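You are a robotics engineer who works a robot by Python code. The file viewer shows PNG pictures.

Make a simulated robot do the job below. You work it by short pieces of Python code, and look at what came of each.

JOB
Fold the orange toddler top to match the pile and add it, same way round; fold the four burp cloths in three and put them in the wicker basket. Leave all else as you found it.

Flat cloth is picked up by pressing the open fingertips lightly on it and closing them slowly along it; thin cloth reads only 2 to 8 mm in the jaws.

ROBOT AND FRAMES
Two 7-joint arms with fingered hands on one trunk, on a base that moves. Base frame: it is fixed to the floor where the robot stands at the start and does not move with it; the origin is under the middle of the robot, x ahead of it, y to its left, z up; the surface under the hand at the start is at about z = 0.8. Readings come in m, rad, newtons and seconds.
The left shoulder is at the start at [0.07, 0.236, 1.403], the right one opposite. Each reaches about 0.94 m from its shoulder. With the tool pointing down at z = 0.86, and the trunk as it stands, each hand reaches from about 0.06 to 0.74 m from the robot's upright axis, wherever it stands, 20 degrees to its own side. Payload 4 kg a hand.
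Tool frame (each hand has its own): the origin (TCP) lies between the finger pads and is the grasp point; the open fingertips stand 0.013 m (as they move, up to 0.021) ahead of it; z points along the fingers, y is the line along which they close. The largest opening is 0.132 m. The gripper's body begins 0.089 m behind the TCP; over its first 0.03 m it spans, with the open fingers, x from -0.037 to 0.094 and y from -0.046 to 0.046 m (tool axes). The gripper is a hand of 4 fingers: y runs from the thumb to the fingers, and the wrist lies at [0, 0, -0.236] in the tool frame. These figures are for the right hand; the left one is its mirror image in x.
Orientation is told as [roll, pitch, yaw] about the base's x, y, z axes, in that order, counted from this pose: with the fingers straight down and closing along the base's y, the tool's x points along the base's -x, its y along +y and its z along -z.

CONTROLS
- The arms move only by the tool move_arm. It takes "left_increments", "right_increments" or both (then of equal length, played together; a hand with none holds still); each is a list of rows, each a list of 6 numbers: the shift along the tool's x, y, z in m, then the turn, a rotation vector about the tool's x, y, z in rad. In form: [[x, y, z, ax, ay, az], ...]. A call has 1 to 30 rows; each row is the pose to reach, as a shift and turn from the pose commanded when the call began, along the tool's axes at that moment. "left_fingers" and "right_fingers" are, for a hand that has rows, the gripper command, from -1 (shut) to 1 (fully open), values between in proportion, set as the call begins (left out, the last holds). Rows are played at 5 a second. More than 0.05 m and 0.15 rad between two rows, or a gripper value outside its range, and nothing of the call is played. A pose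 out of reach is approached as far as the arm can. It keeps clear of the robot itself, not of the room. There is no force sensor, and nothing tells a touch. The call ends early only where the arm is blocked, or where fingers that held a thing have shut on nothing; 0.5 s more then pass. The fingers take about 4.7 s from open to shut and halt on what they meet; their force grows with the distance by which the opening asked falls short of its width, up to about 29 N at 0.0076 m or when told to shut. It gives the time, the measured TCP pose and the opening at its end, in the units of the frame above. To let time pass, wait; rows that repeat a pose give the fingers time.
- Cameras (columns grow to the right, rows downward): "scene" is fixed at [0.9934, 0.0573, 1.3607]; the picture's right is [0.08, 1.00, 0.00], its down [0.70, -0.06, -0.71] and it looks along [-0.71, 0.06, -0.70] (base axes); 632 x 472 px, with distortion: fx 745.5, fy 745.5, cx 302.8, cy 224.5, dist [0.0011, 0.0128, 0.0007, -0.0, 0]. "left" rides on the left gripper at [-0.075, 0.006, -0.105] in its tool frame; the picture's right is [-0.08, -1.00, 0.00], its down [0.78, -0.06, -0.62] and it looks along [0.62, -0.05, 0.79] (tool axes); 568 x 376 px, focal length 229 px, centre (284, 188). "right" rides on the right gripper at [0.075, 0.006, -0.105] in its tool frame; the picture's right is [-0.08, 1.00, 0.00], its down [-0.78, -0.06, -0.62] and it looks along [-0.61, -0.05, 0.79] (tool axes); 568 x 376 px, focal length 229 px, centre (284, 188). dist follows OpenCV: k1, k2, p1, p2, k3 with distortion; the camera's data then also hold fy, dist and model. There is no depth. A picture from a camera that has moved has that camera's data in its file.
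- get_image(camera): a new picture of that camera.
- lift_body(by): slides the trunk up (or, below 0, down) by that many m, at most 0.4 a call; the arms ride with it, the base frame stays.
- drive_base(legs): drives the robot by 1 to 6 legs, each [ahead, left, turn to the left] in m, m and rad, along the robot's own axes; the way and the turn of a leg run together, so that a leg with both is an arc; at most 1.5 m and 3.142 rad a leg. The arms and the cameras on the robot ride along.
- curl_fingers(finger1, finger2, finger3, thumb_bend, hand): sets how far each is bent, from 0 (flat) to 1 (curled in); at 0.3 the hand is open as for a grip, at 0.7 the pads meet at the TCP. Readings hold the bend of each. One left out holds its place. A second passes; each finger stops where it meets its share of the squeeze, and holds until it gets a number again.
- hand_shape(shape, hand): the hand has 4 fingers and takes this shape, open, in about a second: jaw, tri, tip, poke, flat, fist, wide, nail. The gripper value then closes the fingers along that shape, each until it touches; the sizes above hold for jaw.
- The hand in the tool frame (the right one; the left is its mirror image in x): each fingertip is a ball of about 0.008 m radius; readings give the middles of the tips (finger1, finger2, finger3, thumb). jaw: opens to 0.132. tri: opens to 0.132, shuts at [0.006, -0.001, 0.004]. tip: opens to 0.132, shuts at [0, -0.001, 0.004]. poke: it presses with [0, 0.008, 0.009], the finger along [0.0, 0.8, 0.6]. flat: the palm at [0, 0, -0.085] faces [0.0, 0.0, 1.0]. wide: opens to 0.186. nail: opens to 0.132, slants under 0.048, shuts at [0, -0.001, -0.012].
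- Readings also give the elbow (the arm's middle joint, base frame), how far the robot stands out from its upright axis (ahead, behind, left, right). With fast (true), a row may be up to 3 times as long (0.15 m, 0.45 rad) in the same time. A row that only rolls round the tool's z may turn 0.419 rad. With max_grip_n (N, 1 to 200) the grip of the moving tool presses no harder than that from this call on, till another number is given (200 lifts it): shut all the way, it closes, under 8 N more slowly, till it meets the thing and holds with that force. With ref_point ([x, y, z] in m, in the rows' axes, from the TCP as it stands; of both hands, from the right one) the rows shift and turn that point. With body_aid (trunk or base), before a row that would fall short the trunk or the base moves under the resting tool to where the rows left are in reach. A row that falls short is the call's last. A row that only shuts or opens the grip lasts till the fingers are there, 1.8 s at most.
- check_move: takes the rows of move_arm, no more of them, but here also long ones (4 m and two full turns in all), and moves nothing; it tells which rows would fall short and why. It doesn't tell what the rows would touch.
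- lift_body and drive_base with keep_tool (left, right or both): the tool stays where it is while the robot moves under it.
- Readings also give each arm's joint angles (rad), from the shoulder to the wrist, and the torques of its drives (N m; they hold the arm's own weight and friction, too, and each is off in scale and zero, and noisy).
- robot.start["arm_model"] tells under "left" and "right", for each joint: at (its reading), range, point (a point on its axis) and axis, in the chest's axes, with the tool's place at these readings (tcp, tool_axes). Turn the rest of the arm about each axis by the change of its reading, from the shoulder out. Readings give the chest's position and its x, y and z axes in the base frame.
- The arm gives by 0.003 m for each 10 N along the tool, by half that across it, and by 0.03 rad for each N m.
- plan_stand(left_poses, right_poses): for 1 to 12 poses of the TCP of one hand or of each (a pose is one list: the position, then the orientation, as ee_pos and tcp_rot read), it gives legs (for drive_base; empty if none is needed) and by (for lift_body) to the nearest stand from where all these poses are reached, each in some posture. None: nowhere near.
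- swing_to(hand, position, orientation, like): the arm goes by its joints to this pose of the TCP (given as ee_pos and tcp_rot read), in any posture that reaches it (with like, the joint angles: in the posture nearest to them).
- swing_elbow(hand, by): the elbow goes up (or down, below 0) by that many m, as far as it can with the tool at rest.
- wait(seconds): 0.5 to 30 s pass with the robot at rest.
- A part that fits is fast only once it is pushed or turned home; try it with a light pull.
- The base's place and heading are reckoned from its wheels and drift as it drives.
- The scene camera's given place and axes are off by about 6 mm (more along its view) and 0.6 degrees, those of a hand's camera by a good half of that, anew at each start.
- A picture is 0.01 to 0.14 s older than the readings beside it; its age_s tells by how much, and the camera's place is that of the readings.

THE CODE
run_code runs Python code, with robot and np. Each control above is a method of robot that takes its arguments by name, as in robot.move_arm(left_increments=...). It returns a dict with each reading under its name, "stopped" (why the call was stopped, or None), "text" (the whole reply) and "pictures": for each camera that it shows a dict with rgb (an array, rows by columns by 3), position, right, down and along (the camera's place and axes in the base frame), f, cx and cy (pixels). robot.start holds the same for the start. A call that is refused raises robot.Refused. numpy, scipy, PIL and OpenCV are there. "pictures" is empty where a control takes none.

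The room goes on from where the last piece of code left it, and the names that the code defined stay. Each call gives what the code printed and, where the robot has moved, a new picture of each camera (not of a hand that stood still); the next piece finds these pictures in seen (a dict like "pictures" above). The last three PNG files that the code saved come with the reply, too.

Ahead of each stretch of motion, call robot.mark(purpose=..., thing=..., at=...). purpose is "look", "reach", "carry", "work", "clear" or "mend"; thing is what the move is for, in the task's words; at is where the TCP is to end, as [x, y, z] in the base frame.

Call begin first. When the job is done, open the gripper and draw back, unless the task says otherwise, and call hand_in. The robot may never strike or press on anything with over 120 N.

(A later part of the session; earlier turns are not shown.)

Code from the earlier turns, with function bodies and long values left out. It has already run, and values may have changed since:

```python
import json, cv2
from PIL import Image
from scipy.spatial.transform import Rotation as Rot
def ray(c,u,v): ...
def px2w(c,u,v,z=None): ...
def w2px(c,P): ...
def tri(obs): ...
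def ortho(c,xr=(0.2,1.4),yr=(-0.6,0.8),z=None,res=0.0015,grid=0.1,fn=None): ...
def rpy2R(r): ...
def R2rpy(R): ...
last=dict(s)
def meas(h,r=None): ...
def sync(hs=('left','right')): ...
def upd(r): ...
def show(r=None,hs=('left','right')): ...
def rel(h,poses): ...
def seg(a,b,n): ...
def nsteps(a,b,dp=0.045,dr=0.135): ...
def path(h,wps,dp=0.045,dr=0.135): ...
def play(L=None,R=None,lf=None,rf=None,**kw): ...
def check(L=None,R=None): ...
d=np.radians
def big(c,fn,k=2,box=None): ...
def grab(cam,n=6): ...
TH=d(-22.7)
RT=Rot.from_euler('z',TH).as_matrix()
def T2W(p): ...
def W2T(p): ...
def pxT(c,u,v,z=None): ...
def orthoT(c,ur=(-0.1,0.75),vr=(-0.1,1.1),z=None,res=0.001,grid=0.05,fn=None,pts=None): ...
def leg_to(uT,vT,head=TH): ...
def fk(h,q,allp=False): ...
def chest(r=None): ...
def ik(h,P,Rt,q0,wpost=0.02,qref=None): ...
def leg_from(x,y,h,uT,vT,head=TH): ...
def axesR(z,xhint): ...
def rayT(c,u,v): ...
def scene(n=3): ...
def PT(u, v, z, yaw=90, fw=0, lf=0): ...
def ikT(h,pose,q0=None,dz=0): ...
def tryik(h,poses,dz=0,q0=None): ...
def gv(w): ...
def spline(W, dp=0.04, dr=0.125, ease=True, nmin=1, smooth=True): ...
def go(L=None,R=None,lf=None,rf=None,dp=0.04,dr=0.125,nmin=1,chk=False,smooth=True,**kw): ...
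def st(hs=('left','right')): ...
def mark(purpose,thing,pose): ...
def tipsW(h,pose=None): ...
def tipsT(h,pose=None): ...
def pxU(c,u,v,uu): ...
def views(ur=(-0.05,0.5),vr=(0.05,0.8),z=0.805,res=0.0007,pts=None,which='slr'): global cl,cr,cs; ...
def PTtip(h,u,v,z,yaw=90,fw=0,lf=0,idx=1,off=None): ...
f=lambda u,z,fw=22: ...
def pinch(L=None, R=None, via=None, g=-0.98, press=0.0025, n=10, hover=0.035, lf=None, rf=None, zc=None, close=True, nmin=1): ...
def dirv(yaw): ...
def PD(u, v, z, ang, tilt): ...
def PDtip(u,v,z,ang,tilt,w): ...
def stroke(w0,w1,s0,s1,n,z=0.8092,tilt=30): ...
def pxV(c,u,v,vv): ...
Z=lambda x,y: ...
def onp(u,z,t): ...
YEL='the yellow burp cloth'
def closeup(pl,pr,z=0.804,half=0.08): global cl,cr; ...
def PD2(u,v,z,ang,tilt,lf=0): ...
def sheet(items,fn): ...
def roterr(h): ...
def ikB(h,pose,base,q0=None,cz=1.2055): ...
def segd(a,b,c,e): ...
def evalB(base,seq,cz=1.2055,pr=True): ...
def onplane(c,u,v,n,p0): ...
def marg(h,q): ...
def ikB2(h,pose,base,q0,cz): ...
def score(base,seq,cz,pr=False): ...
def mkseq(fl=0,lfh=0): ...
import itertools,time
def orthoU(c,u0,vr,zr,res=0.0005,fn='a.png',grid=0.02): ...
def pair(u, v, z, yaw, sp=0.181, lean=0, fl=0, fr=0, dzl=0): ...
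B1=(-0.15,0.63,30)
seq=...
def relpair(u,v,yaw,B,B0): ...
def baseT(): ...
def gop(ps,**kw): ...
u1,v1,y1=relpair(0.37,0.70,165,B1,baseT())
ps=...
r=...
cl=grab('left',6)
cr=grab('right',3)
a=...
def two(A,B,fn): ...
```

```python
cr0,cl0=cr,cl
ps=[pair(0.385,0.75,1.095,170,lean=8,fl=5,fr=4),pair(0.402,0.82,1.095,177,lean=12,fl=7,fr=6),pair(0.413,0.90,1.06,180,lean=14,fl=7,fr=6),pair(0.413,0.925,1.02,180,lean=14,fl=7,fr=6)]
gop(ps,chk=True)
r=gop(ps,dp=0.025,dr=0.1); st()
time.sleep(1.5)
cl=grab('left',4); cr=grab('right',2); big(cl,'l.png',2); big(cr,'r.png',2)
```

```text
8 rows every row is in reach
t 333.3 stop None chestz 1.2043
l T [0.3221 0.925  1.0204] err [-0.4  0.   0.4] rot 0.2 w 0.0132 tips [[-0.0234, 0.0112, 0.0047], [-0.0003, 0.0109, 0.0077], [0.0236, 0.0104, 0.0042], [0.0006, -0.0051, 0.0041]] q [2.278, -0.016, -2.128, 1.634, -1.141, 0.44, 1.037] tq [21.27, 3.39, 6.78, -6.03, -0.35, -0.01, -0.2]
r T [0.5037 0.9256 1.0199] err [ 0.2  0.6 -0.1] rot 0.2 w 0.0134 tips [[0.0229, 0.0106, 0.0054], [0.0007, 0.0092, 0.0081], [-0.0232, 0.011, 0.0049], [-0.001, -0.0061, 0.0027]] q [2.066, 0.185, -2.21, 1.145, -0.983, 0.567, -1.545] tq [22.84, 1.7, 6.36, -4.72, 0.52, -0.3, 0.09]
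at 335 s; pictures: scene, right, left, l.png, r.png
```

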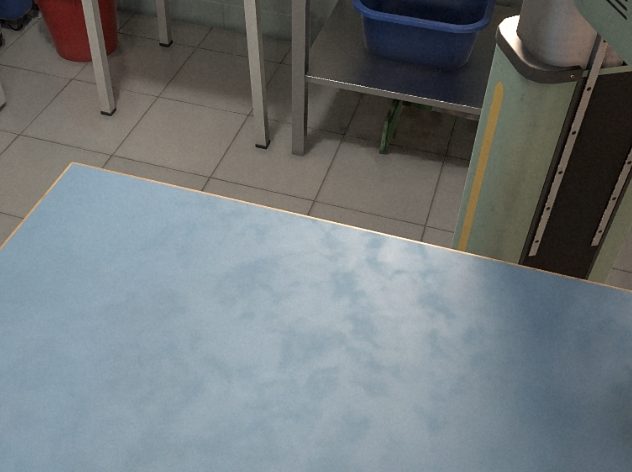

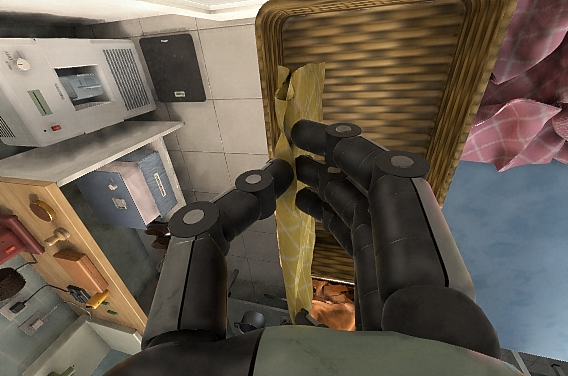

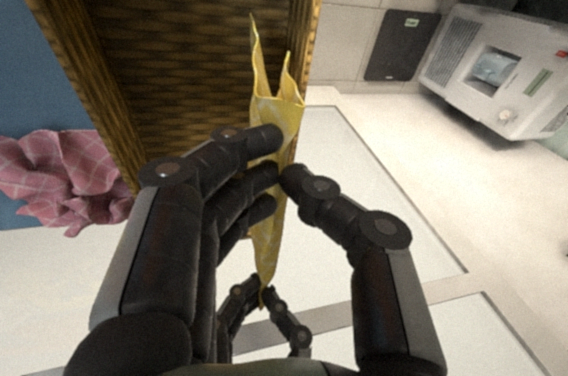

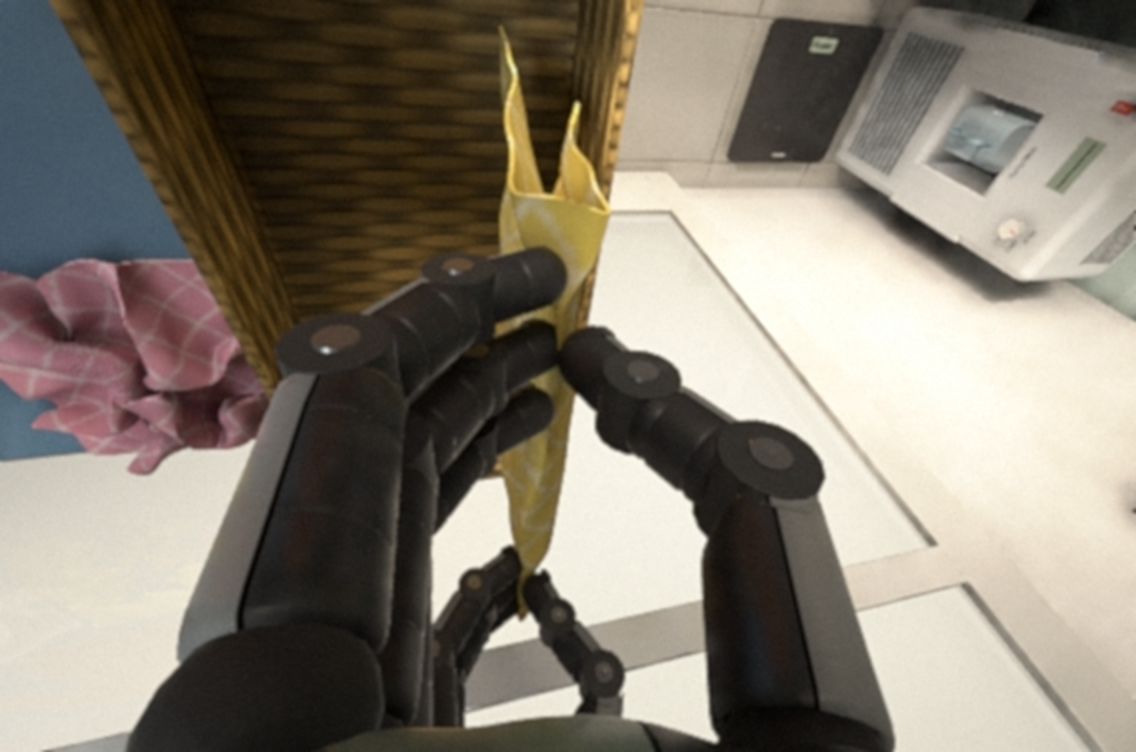

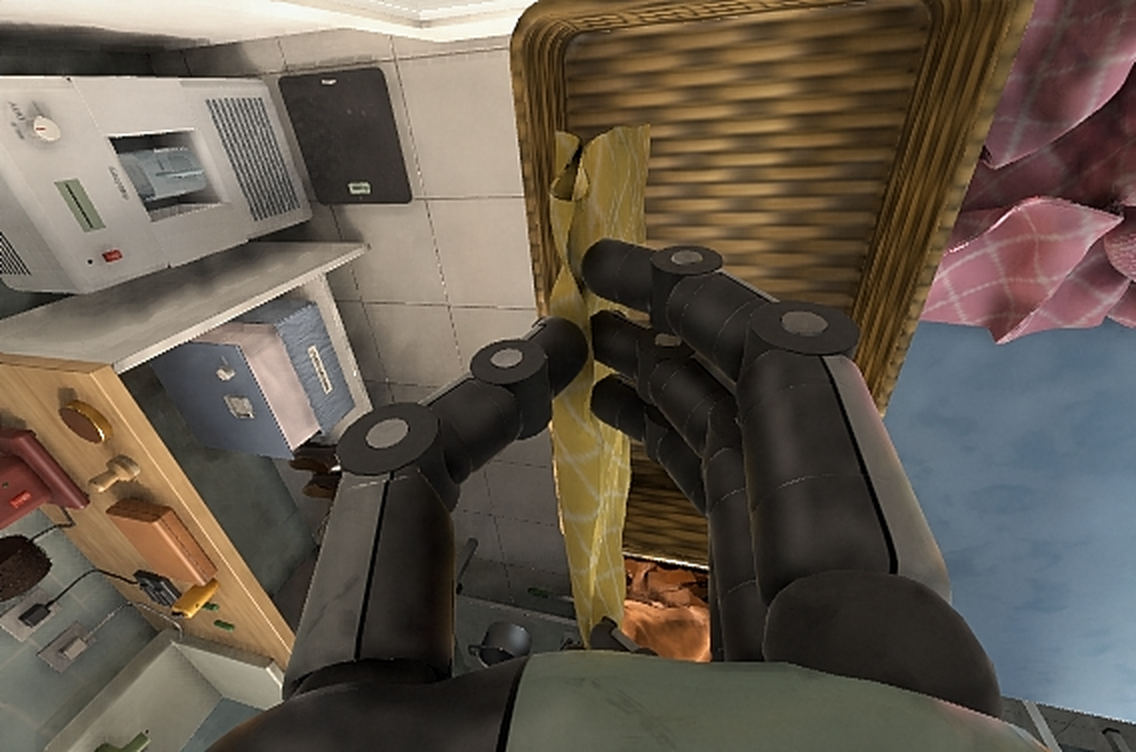

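```python
def og(c,ur,vr,z,res=0.001):
    return np.array(orthoT(c,ur,vr,z,res,grid=0).convert('L')).astype(float)
for z in np.arange(0.795,0.835,0.003):
    A=og(cr0,(0.47,0.58),(0.825,0.90),z); B=og(cr,(0.47,0.58),(0.825,0.90),z)
    A-=cv2.GaussianBlur(A,(0,0),8); B-=cv2.GaussianBlur(B,(0,0),8)
    print(round(z,3),round((A*B).sum()/np.sqrt((A*A).sum()*(B*B).sum()),2),end='; ')
for z,fn in((0.88,'a.png'),(0.812,'b.png')):
    two(orthoT(cl,(0.18,0.66),(0.72,1.02),z,0.0006,grid=0.02),orthoT(cr,(0.18,0.66),(0.72,1.02),z,0.0006,grid=0.02),fn)
for a,b in [((92,105),(520,15)),((192,108),(570,38))]:
    P,e=tri([(cr0,a[0]/2,a[1]/2),(cr,b[0]/2,b[1]/2)]); print(np.round(W2T(P),3),e)
```

```text
0.795 0.85; 0.798 0.76; 0.801 0.59; 0.804 0.4; 0.807 0.22; 0.81 0.04; 0.813 -0.1; 0.816 -0.23; 0.819 -0.31; 0.822 -0.35; 0.825 -0.32; 0.828 -0.2; 0.831 -0.0; 0.834 0.27; [0.597 0.984 0.868] [array([0., 0.]), array([-0., -0.])]
[0.589 0.977 0.8  ] [array([-1.1, -1.9]), array([-0.2,  2.6])]
at 335 s; pictures: a.png, b.png
```

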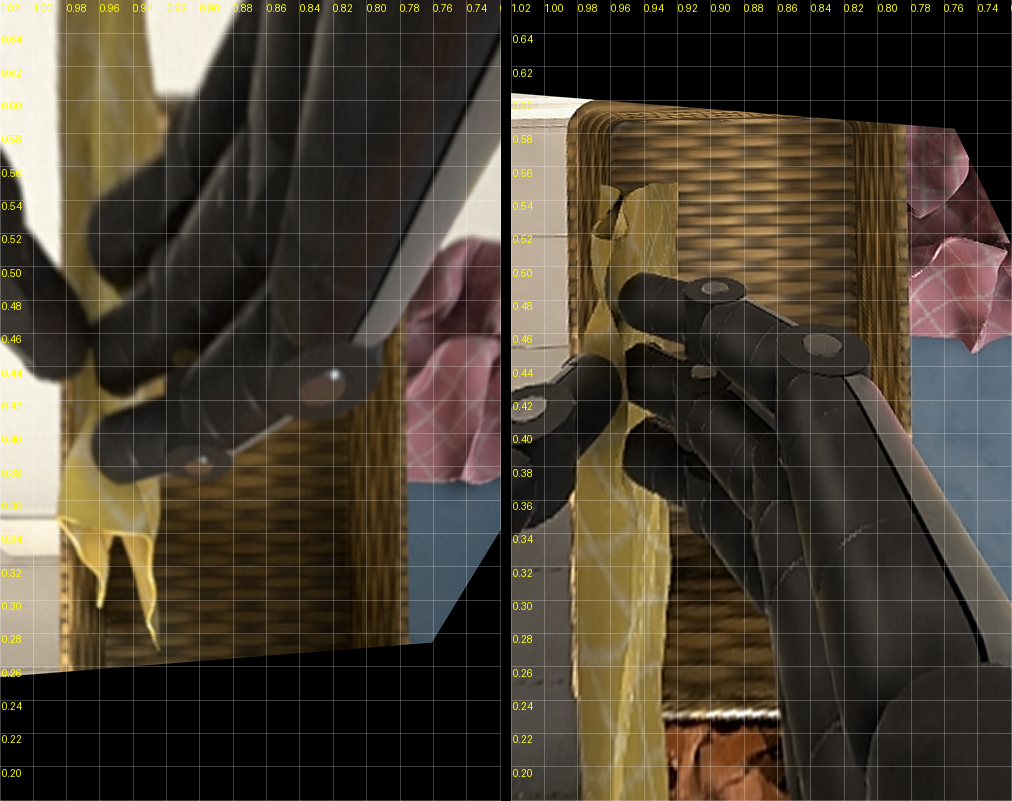

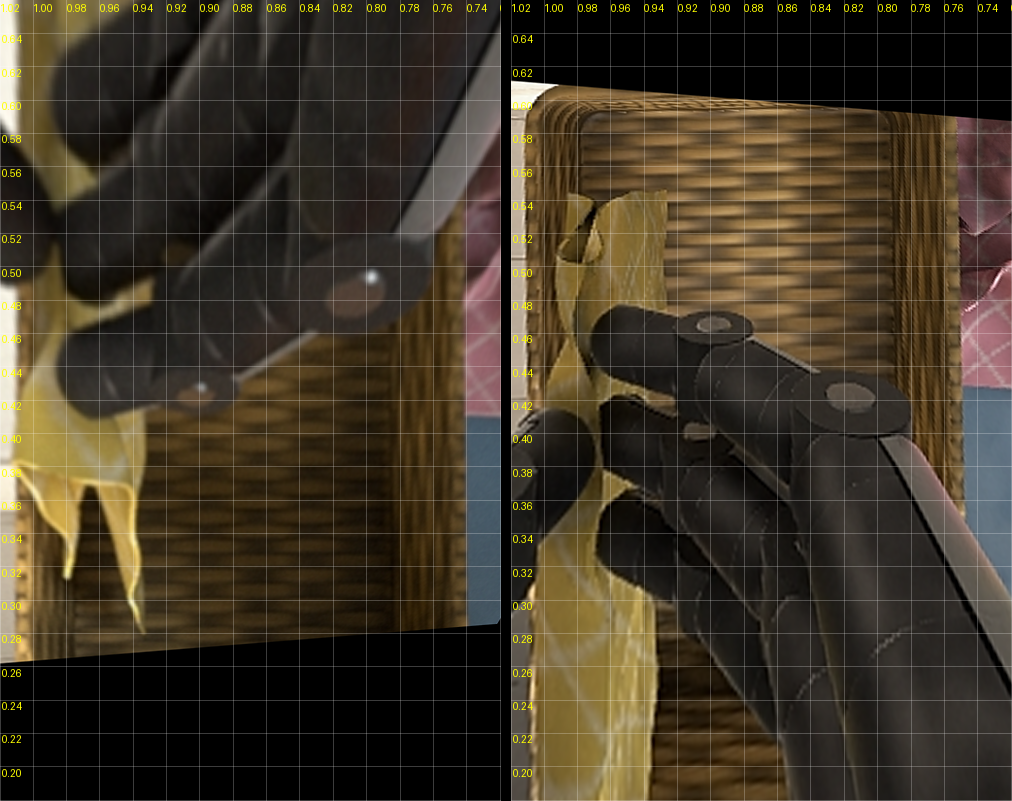

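```python
p,R=meas('right')
def toolpt(c,u,v,x):
    P=onplane(c,u,v,R[:,0],p+R[:,0]*x); return np.round(R.T@(P-p),3)
print('thumb',toolpt(cr,385/2,434/2,0.012),toolpt(cr,336/2,440/2,0.012),toolpt(cr,505/2,358/2,0.01),toolpt(cr,283/2,700/2,0.012))
print('finger',toolpt(cr,804/2,321/2,0.034),toolpt(cr,858/2,330/2,0.034),toolpt(cr,686/2,257/2,0.032),toolpt(cr,950/2,600/2,0.034))
```

```text
thumb [ 0.012 -0.036 -0.04 ] [ 0.012 -0.046 -0.041] [ 0.01  -0.015 -0.013] [ 0.012 -0.034 -0.085]
finger [ 0.034  0.04  -0.042] [ 0.034  0.046 -0.046] [ 0.032  0.028 -0.011] [ 0.034  0.034 -0.086]
at 335 s; pictures: none, as the robot has not moved
```

```python
ZF=0.807
ps=[pair(0.413,0.930,1.002,180,lean=14,fl=7,fr=6),pair(0.413,0.914,0.985,180,lean=12,fl=7,fr=6),pair(0.413,0.879,0.950,180,lean=8,fl=6,fr=6),pair(0.413,0.826,0.895,180,lean=2,fl=5,fr=5)]
gop(ps,chk=True)
mark('work',YEL,ps[-1][0])
r=gop(ps,dp=0.014,dr=0.1); st()
cl=grab('left',4); cr=grab('right',2); big(cl,'l.png',2); big(cr,'r.png',2)
two(orthoT(cl,(0.2,0.62),(0.74,1.0),0.81,0.0006,grid=0.02),orthoT(cr,(0.2,0.62),(0.74,1.0),0.81,0.0006,grid=0.02),'a.png')
```

```text
6 rows every row is in reach
t 337.8 stop None chestz 1.205
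l T [0.3223 0.8257 0.8954] err [-0.2 -0.3  0.4] rot 0.4 w 0.0132 tips [[-0.0234, 0.0112, 0.0047], [-0.0002, 0.0096, 0.007], [0.0236, 0.0104, 0.0042], [0.0006, -0.0051, 0.0041]] q [1.988, -0.091, -2.086, 1.593, -1.007, 0.3, 1.157] tq [21.56, 2.77, 7.93, -3.58, 0.11, 0.0, -0.22]
r T [0.5033 0.826  0.8952] err [-0.2  0.   0.2] rot 0.2 w 0.0134 tips [[0.0229, 0.0106, 0.0054], [0.0007, 0.0092, 0.0081], [-0.0232, 0.011, 0.0049], [-0.001, -0.0061, 0.0027]] q [1.897, 0.3, -2.208, 1.276, -1.096, 0.361, -1.616] tq [22.69, -0.29, 6.73, -3.7, 0.09, -0.09, 0.04]
at 338 s; pictures: scene, right, left, l.png, r.png, a.png
```

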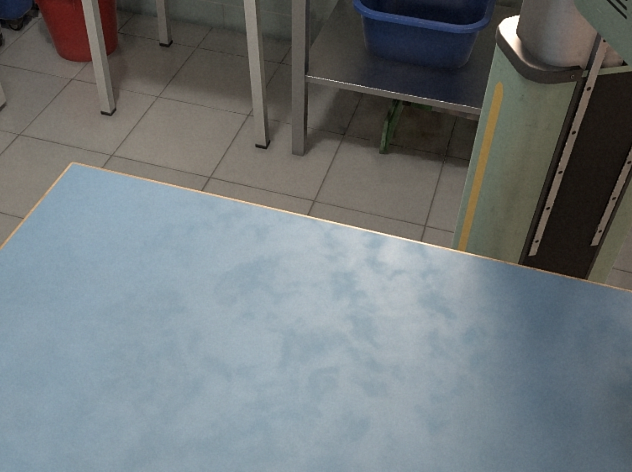

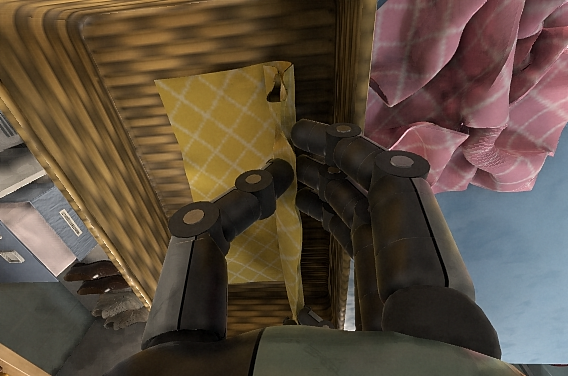

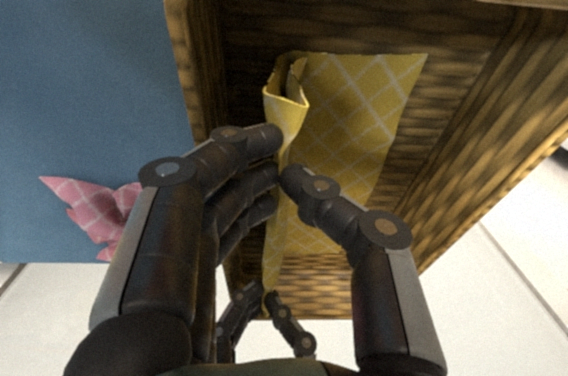

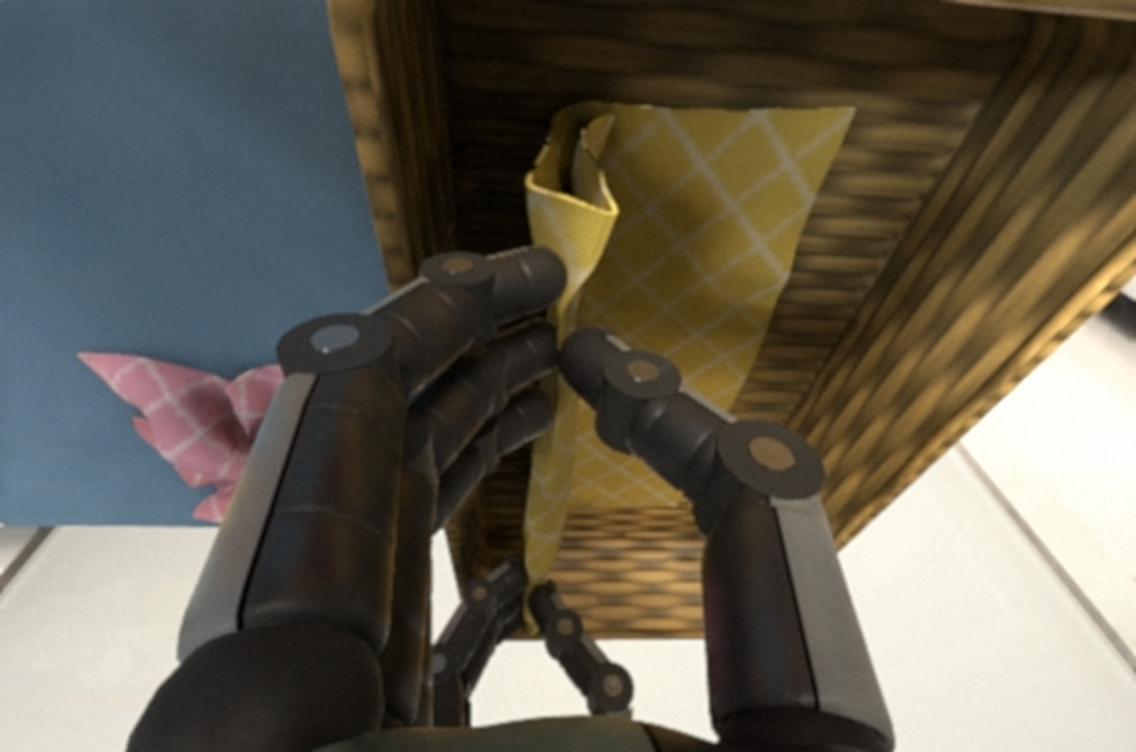

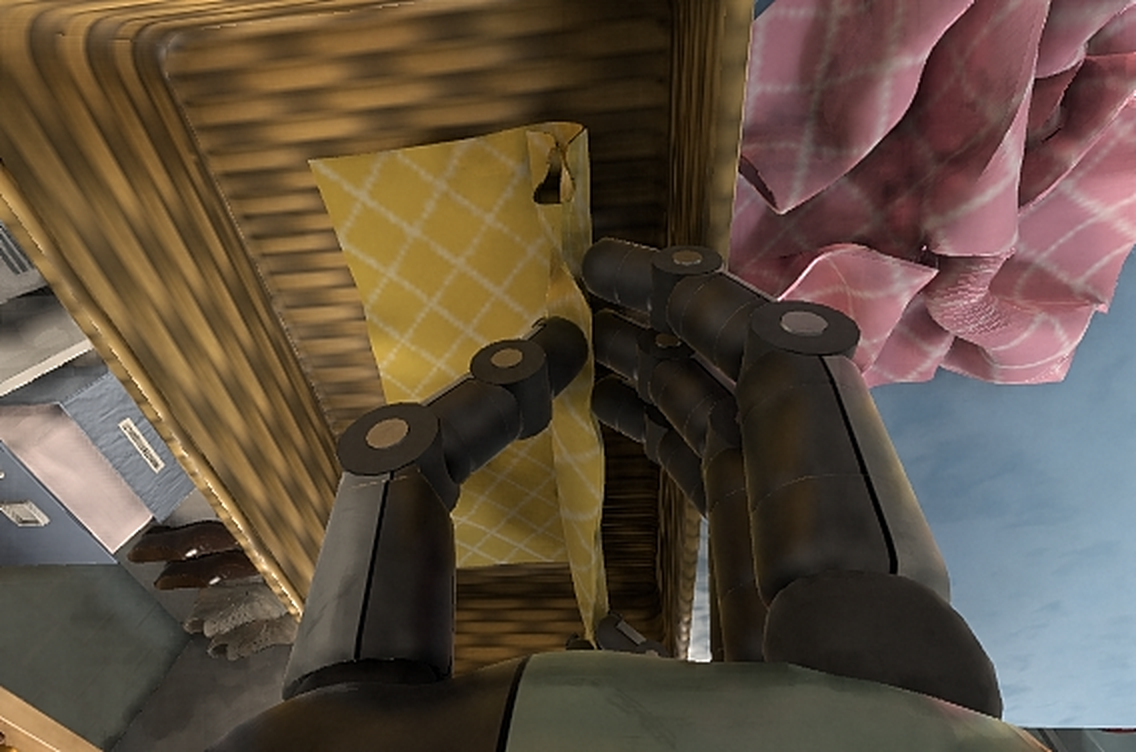

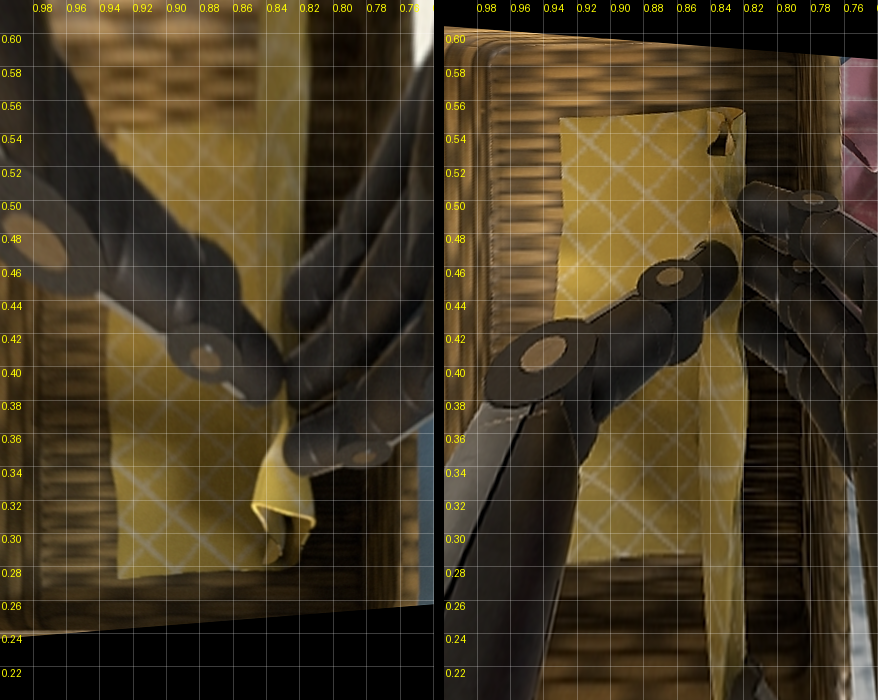

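```python
ps=[pair(0.413,0.862,0.890,180,lean=4,fl=5,fr=5),pair(0.413,0.893,0.869,180,lean=6,fl=4,fr=4),pair(0.413,0.911,0.844,180,lean=7,fl=3,fr=3),pair(0.413,0.916,0.830,180,lean=7,fl=3,fr=3)]
gop(ps,chk=True)
r=gop(ps,dp=0.016,dr=0.1); st()
cl=grab('left',4); cr=grab('right',2); big(cl,'l.png',2); big(cr,'r.png',2)
two(orthoT(cl,(0.2,0.62),(0.74,1.0),0.812,0.0006,grid=0.02),orthoT(cr,(0.2,0.62),(0.74,1.0),0.812,0.0006,grid=0.02),'a.png')
```

```text
4 rows every row is in reach
t 340.3 stop None chestz 1.2053
l T [0.3226 0.9168 0.8303] err [0.1 0.8 0.3] rot 0.2 w 0.0132 tips [[-0.0234, 0.0112, 0.0047], [-0.0002, 0.0096, 0.007], [0.0236, 0.0104, 0.0042], [0.0006, -0.0051, 0.0041]] q [1.866, -0.03, -2.217, 1.503, -1.009, 0.218, 0.99] tq [23.46, 0.44, 7.6, -2.8, 0.0, -0.1, -0.29]
r T [0.5034 0.9166 0.8303] err [-0.1  0.6  0.3] rot 0.4 w 0.0134 tips [[0.0229, 0.0106, 0.0054], [0.0007, 0.0092, 0.0081], [-0.0232, 0.011, 0.0049], [-0.001, -0.0061, 0.0027]] q [1.695, 0.077, -2.222, 0.895, -0.976, 0.44, -1.649] tq [24.43, 1.09, 5.44, -3.49, 0.28, -0.24, 0.09]
at 340 s; pictures: scene, right, left, l.png, r.png, a.png
```

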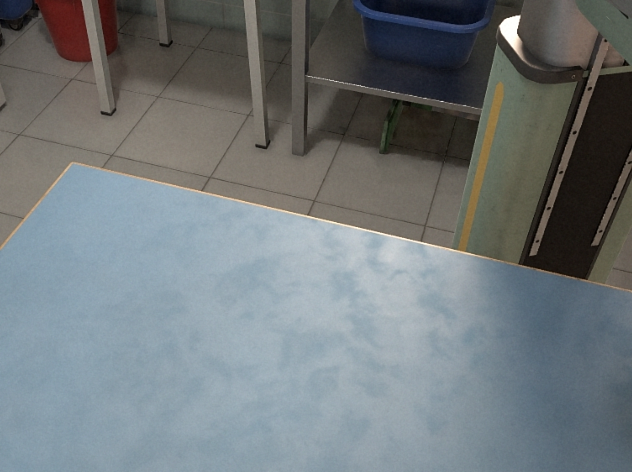

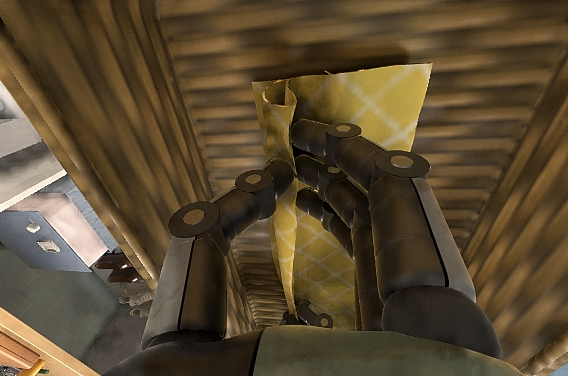

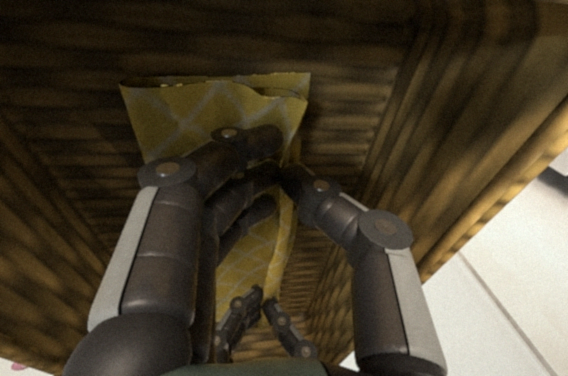

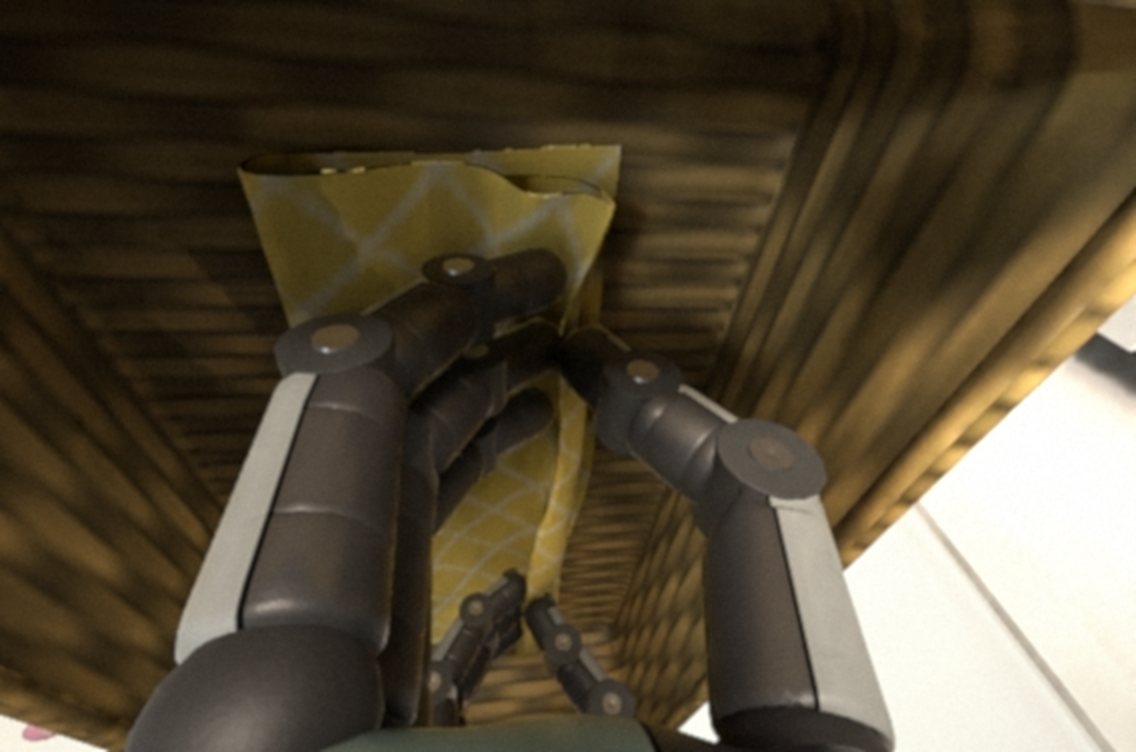

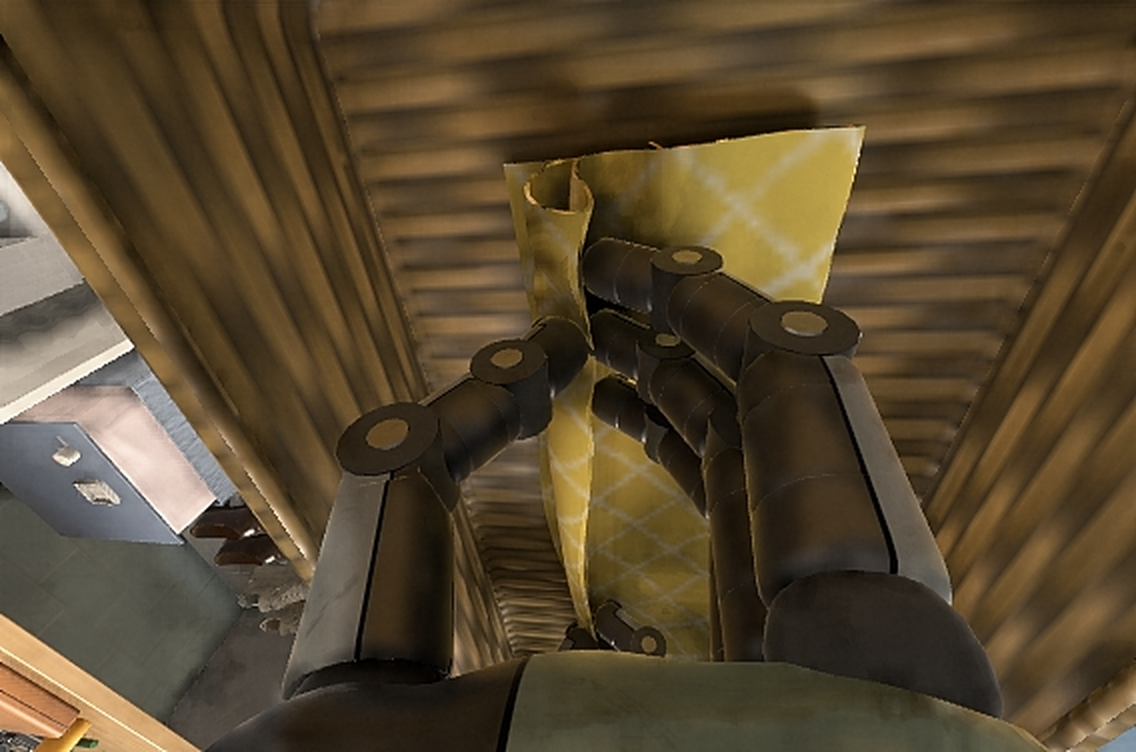

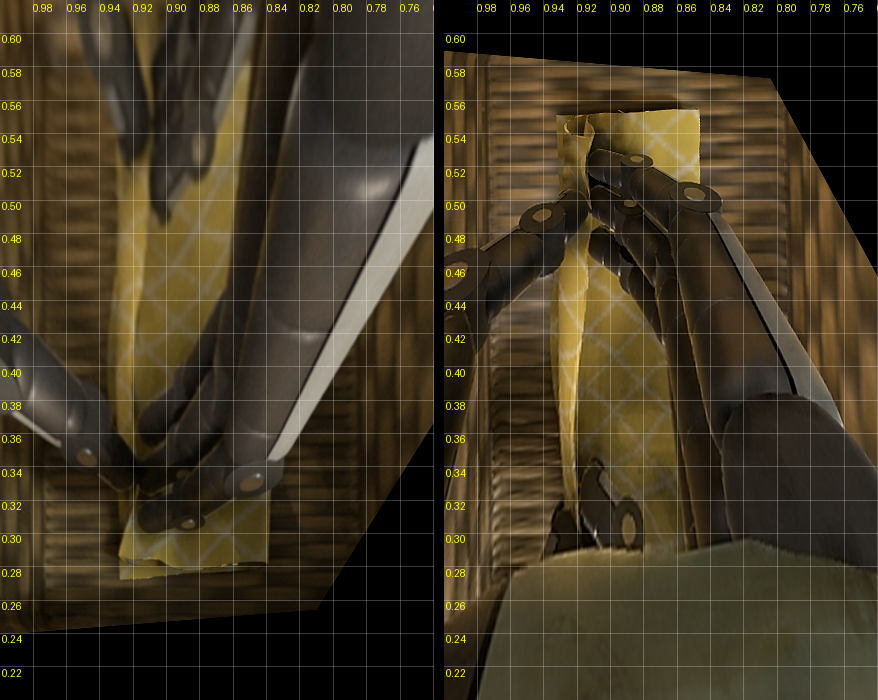

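```python
a=pair(0.413,0.916,0.828,180,lean=7,fl=3,fr=3); a[1]=(a[1][0]+RT@np.array([0,-0.007,0]),a[1][1])
gop([a],nmin=1,dp=0.02) if False else play(L=[a[0]],R=[a[1]])
b=pair(0.413,0.922,0.831,180,lean=8,fl=3,fr=3); b[1]=(b[1][0]+RT@np.array([0,-0.005,0]),b[1][1])
ps=[b,pair(0.413,0.917,0.87,180,lean=10,fl=4,fr=4),pair(0.413,0.885,0.95,180,lean=10,fl=6,fr=6)]
mark('clear',YEL,ps[-1][0])
r=gop(ps,dp=[0.002,0.018,0.035],lf=gv(0.035),rf=gv(0.035)); st()
def bview(z=0.815):
    global cl,cr
    cl=grab('left',4); cr=grab('right',2); big(cl,'l.png',2); big(cr,'r.png',2)
    two(orthoT(cl,(0.2,0.62),(0.74,1.0),z,0.0006,grid=0.02),orthoT(cr,(0.2,0.62),(0.74,1.0),z,0.0006,grid=0.02),'a.png')
bview(0.812)
```

```text
t 344.0 stop None chestz 1.2055
l T [0.3217 0.8849 0.9507] err [-0.8 -0.1  0.7] rot 0.1 w 0.0354 tips [[-0.0238, 0.0251, 0.0057], [-0.0004, 0.026, 0.0048], [0.0229, 0.0251, 0.0046], [0.0002, -0.0262, 0.0025]] q [2.093, -0.037, -2.066, 1.618, -1.147, 0.321, 1.087] tq [21.3, 3.08, 8.09, -3.98, -0.23, -0.06, -0.17]
r T [0.5035 0.8849 0.9501] err [ 0.  -0.1  0.1] rot 0.1 w 0.035 tips [[0.0231, 0.0257, 0.0048], [-0.0001, 0.0251, 0.0047], [-0.0232, 0.0252, 0.0052], [0.0003, -0.0261, 0.0031]] q [1.937, 0.281, -2.119, 1.234, -1.066, 0.379, -1.604] tq [22.02, 0.37, 7.23, -3.61, 0.38, -0.09, 0.0]
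at 344 s; pictures: scene, right, left, l.png, r.png, a.png
```

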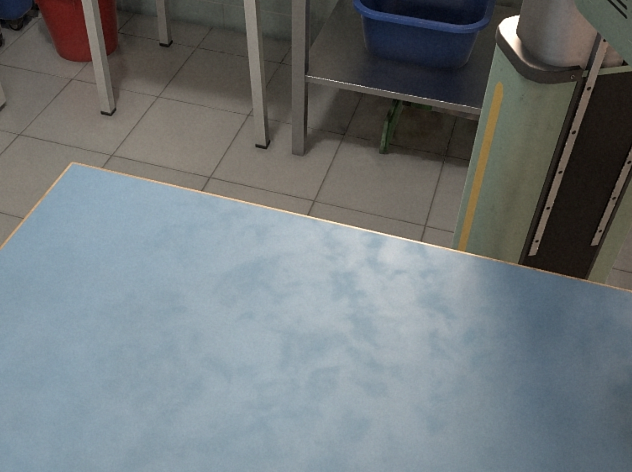

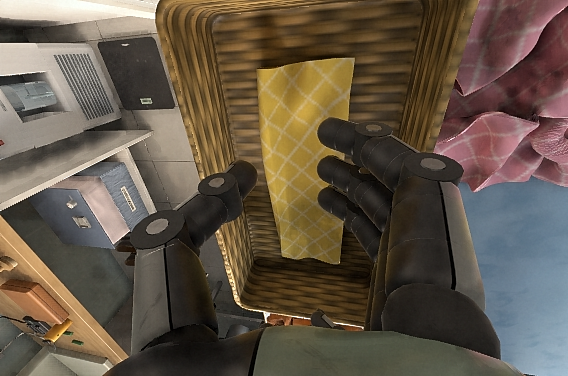

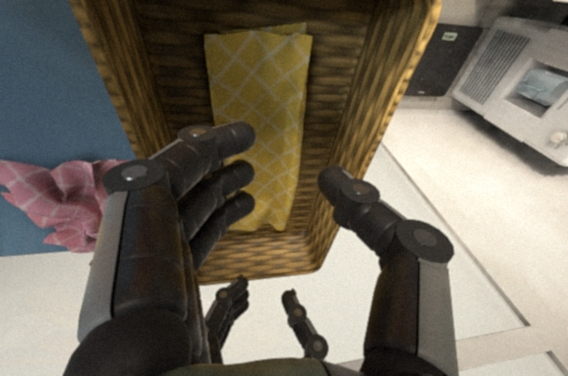

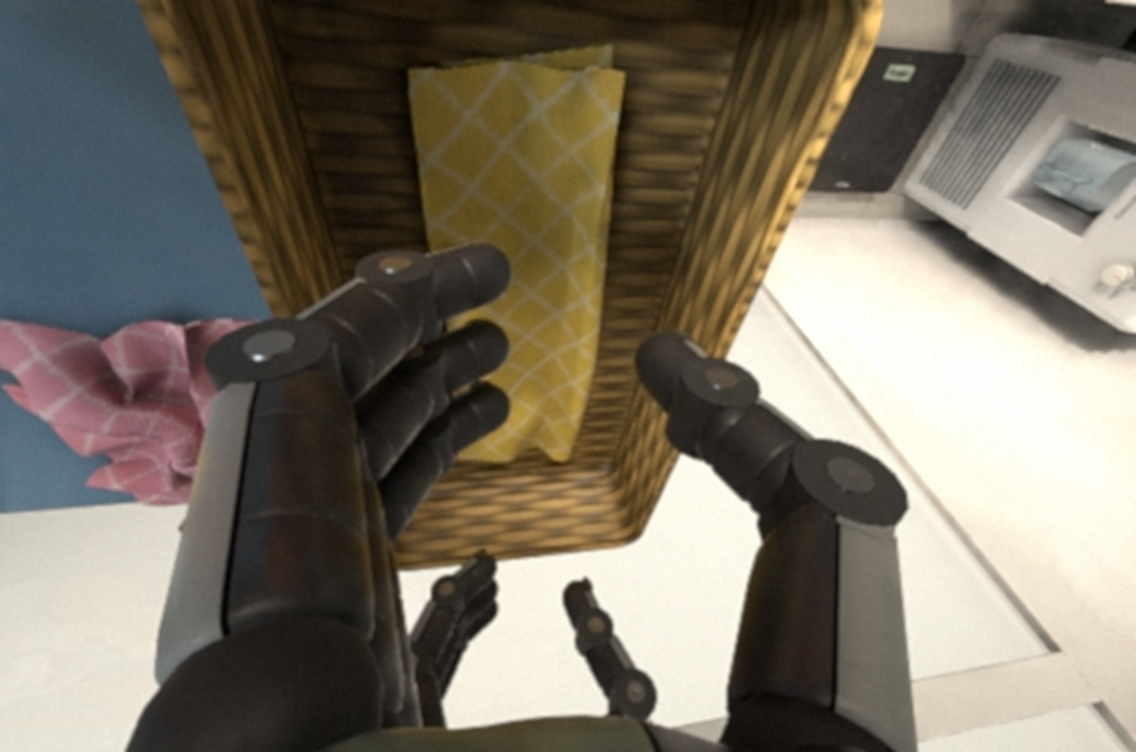

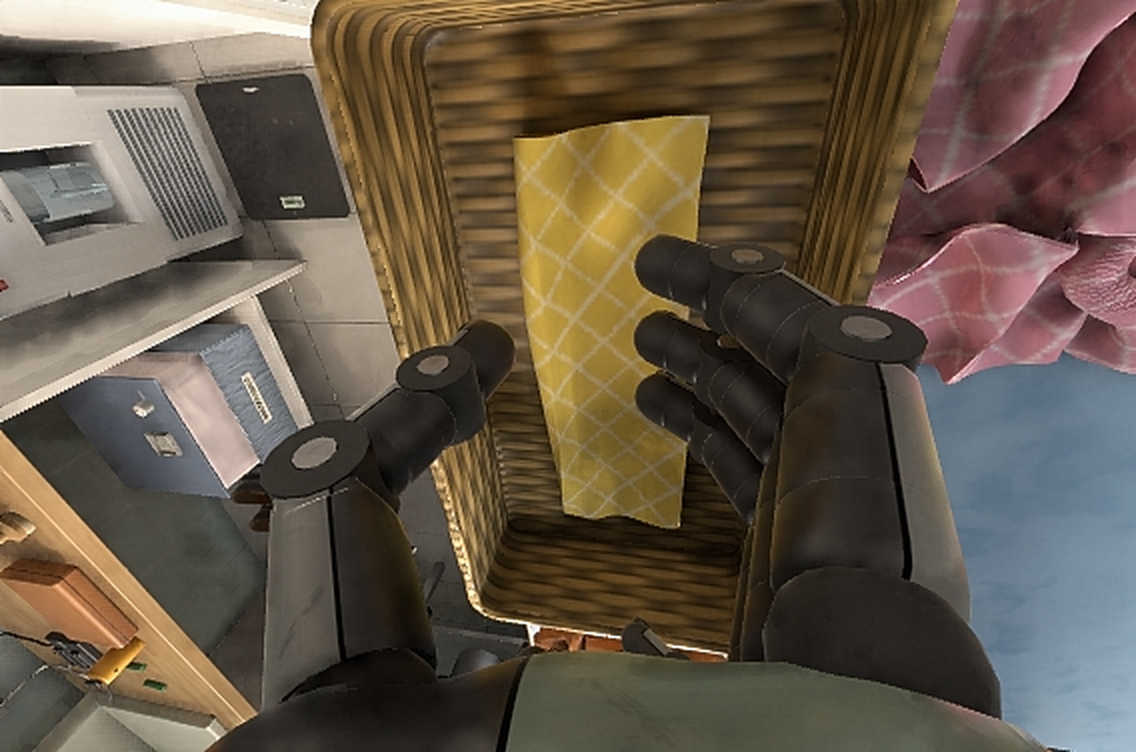

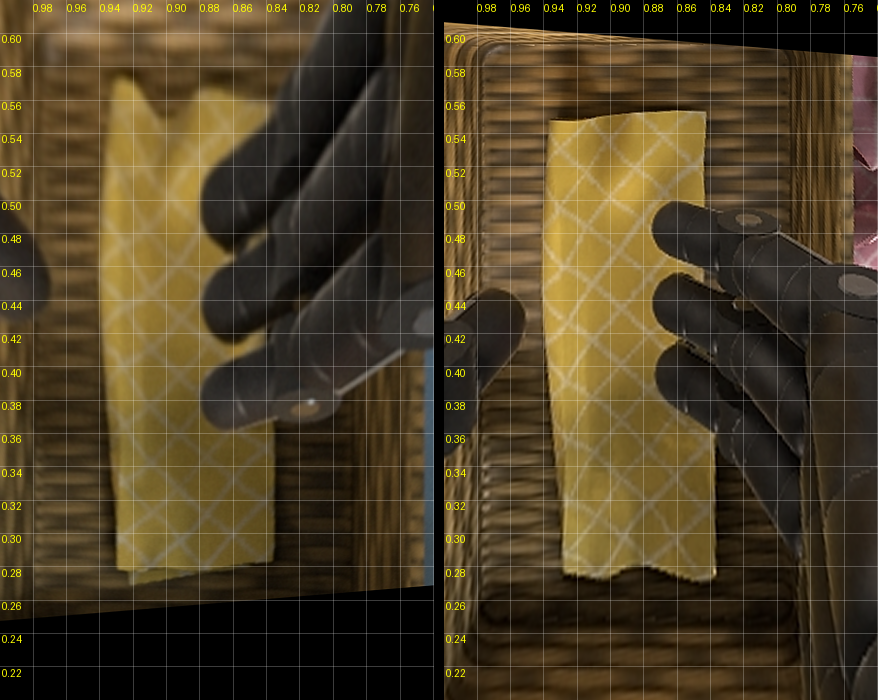

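```python
PINK='pink burp cloth'; WHITE='white burp cloth'; GREEN='green burp cloth'
B2=(-0.19,0.58,0)
u1,v1,y1=relpair(0.37,0.61,105,B2,baseT()); print(u1,v1,y1)
ps=[pair(0.413+(u1-0.413)*t,0.885+(v1-0.885)*t,0.95+0.01*t,180+(y1-180)*t,lean=10*(1-t),fl=6*(1-t),fr=6*(1-t)) for t in (0.33,0.67,1)]
gop(ps,chk=True)
mark('reach',PINK,PT(0.43,0.75,0.815))
r=gop(ps,dp=0.04,dr=0.125,lf=gv(0.05),rf=gv(0.05))
if not r['stopped']:
    r=upd(robot.drive_base(legs=[leg_to(B2[0],B2[1],TH+d(B2[2]))])); sync(); print(r['stopped'],baseT()); st()
    views((0.35,0.65),(0.52,0.82),0.805,0.0004,which='lr'); two(Image.fromarray(cl['rgb']),Image.fromarray(cr['rgb']),'a.png')
```

```text
0.3128055125693666 0.9457215603685972 135.72140913183154
8 rows every row is in reach
None (np.float64(-0.18830075262987922), np.float64(0.577898742479183), np.float64(0.4692375489240583))
t 348.8 stop None chestz 1.205
l T [0.3481 0.6999 0.959 ] err [0. 0. 0.] rot 0.0 w 0.0493 tips [[-0.0236, 0.0326, 0.005], [-0.0006, 0.0335, 0.0044], [0.0244, 0.0327, 0.0049], [-0.0005, -0.0348, 0.0032]] q [2.176, 0.342, -2.231, 1.77, -1.038, 0.469, 0.051] tq [21.84, -1.29, 8.46, -4.15, 0.16, 0.05, -0.18]
r T [0.3955 0.5252 0.9592] err [0. 0. 0.] rot 0.0 w 0.0491 tips [[0.0228, 0.0331, 0.0049], [-0.0005, 0.033, 0.0052], [-0.0231, 0.0328, 0.0059], [0.0005, -0.0337, 0.0026]] q [1.995, 0.182, -2.04, 1.433, -1.244, 0.461, -0.599] tq [21.1, 1.92, 7.19, -3.01, -0.11, -0.08, 0.1]
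at 349 s; pictures: scene, right, left, l.png, r.png, a.png
```

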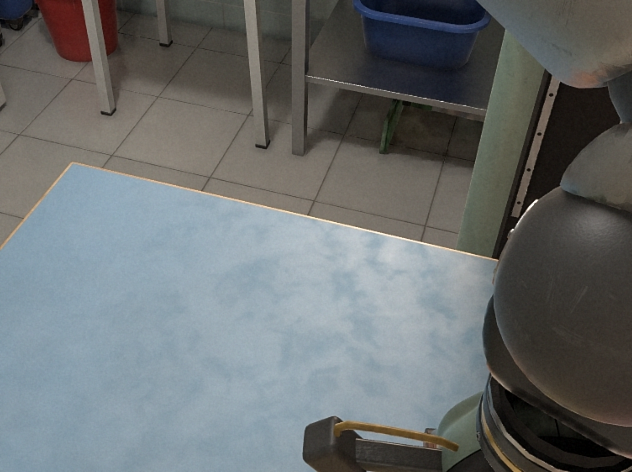

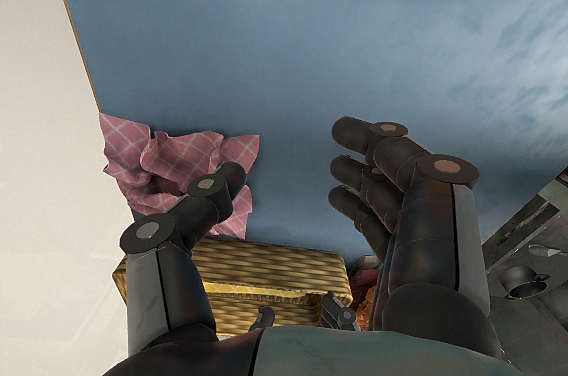

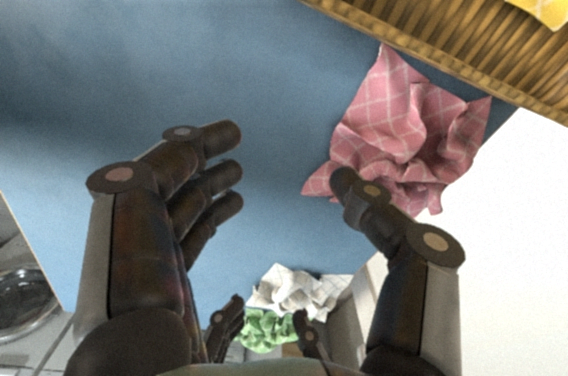

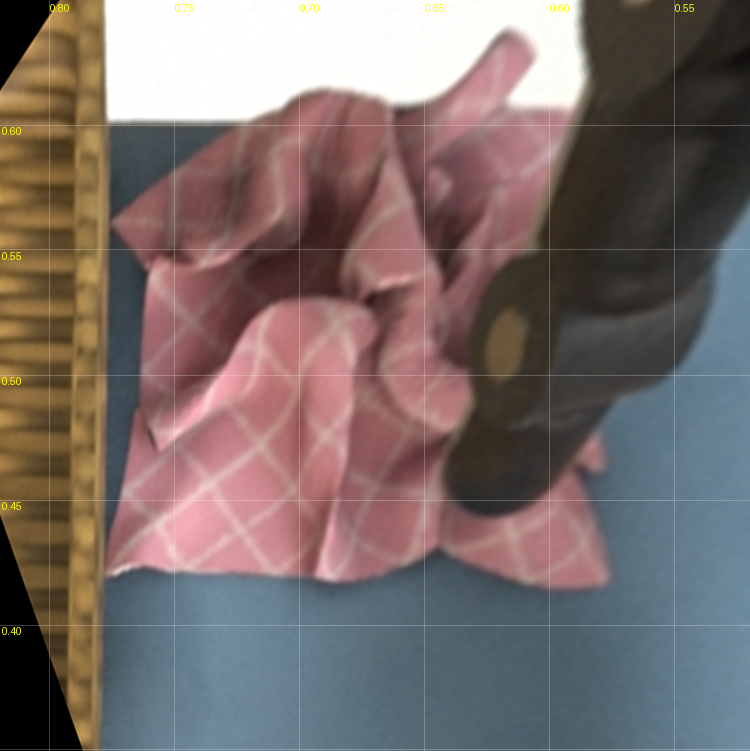

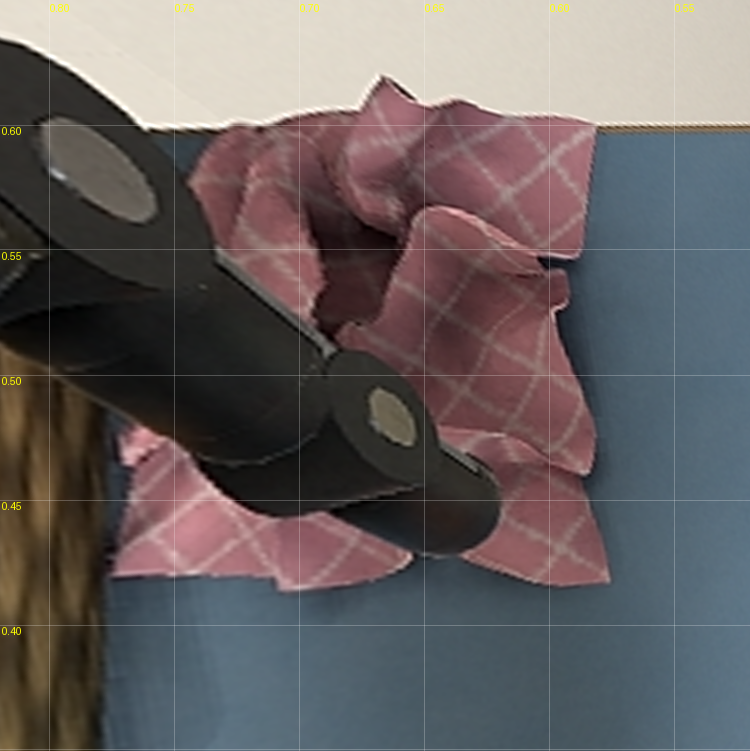

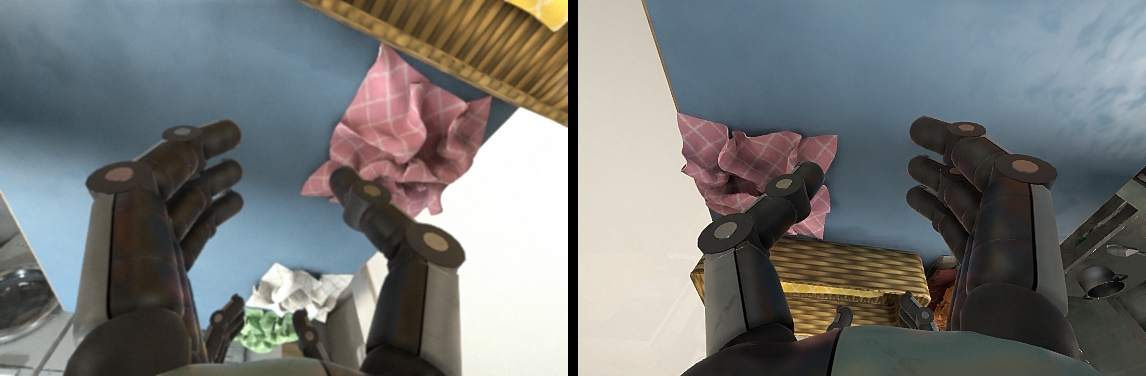

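```python
def pin(fu,fv,ang,w,z,tilt=-1.5):
    # finger2 ball at (fu,fv); thumb w+0.016 farther along ang
    r_=w/2+0.008
    return PD(fu+r_*np.cos(d(ang)),fv+r_*np.sin(d(ang)),z,ang,tilt)
Lp=lambda z: pin(0.424,0.734,0,0.040,z); Rp=lambda z: pin(0.419,0.581,50,0.038,z)
go(L=[Lp(0.90),Lp(0.845)],R=[Rp(0.90),Rp(0.845)],chk=True)
go(L=[Lp(0.90),Lp(0.845)],R=[Rp(0.90),Rp(0.845)],lf=gv(0.040),rf=gv(0.038),dp=[0.04,0.025])
st(); closeup((0.45,0.73),(0.44,0.60),z=0.804); big(cl,'l.png',2); big(cr,'r.png',2)
```

```text
8 rows every row is in reach
t 351.8 stop None chestz 1.204
l T [0.4511 0.7335 0.8455] err [-0.9 -0.5  0.5] rot 0.3 w 0.0399 tips [[-0.0231, 0.0276, 0.0049], [0.0003, 0.0284, 0.0049], [0.0232, 0.0283, 0.0053], [-0.0001, -0.0291, 0.0028]] q [1.754, 0.253, -2.131, 1.15, -1.183, 0.384, -0.658] tq [25.94, -2.07, 7.91, -3.07, 0.04, 0.15, -0.22]
r T [0.4358 0.6014 0.8454] err [-0.6 -0.3  0.4] rot 0.2 w 0.0384 tips [[0.0231, 0.0268, 0.0052], [-0.0003, 0.0275, 0.0048], [-0.0221, 0.0265, 0.0045], [-0.0001, -0.0275, 0.0025]] q [1.749, -0.173, -2.218, 0.927, -1.129, 0.539, -1.281] tq [21.95, 1.66, 4.61, -4.05, 0.05, 0.01, 0.0]
at 352 s; pictures: scene, right, left, a.png, l.png, r.png
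```

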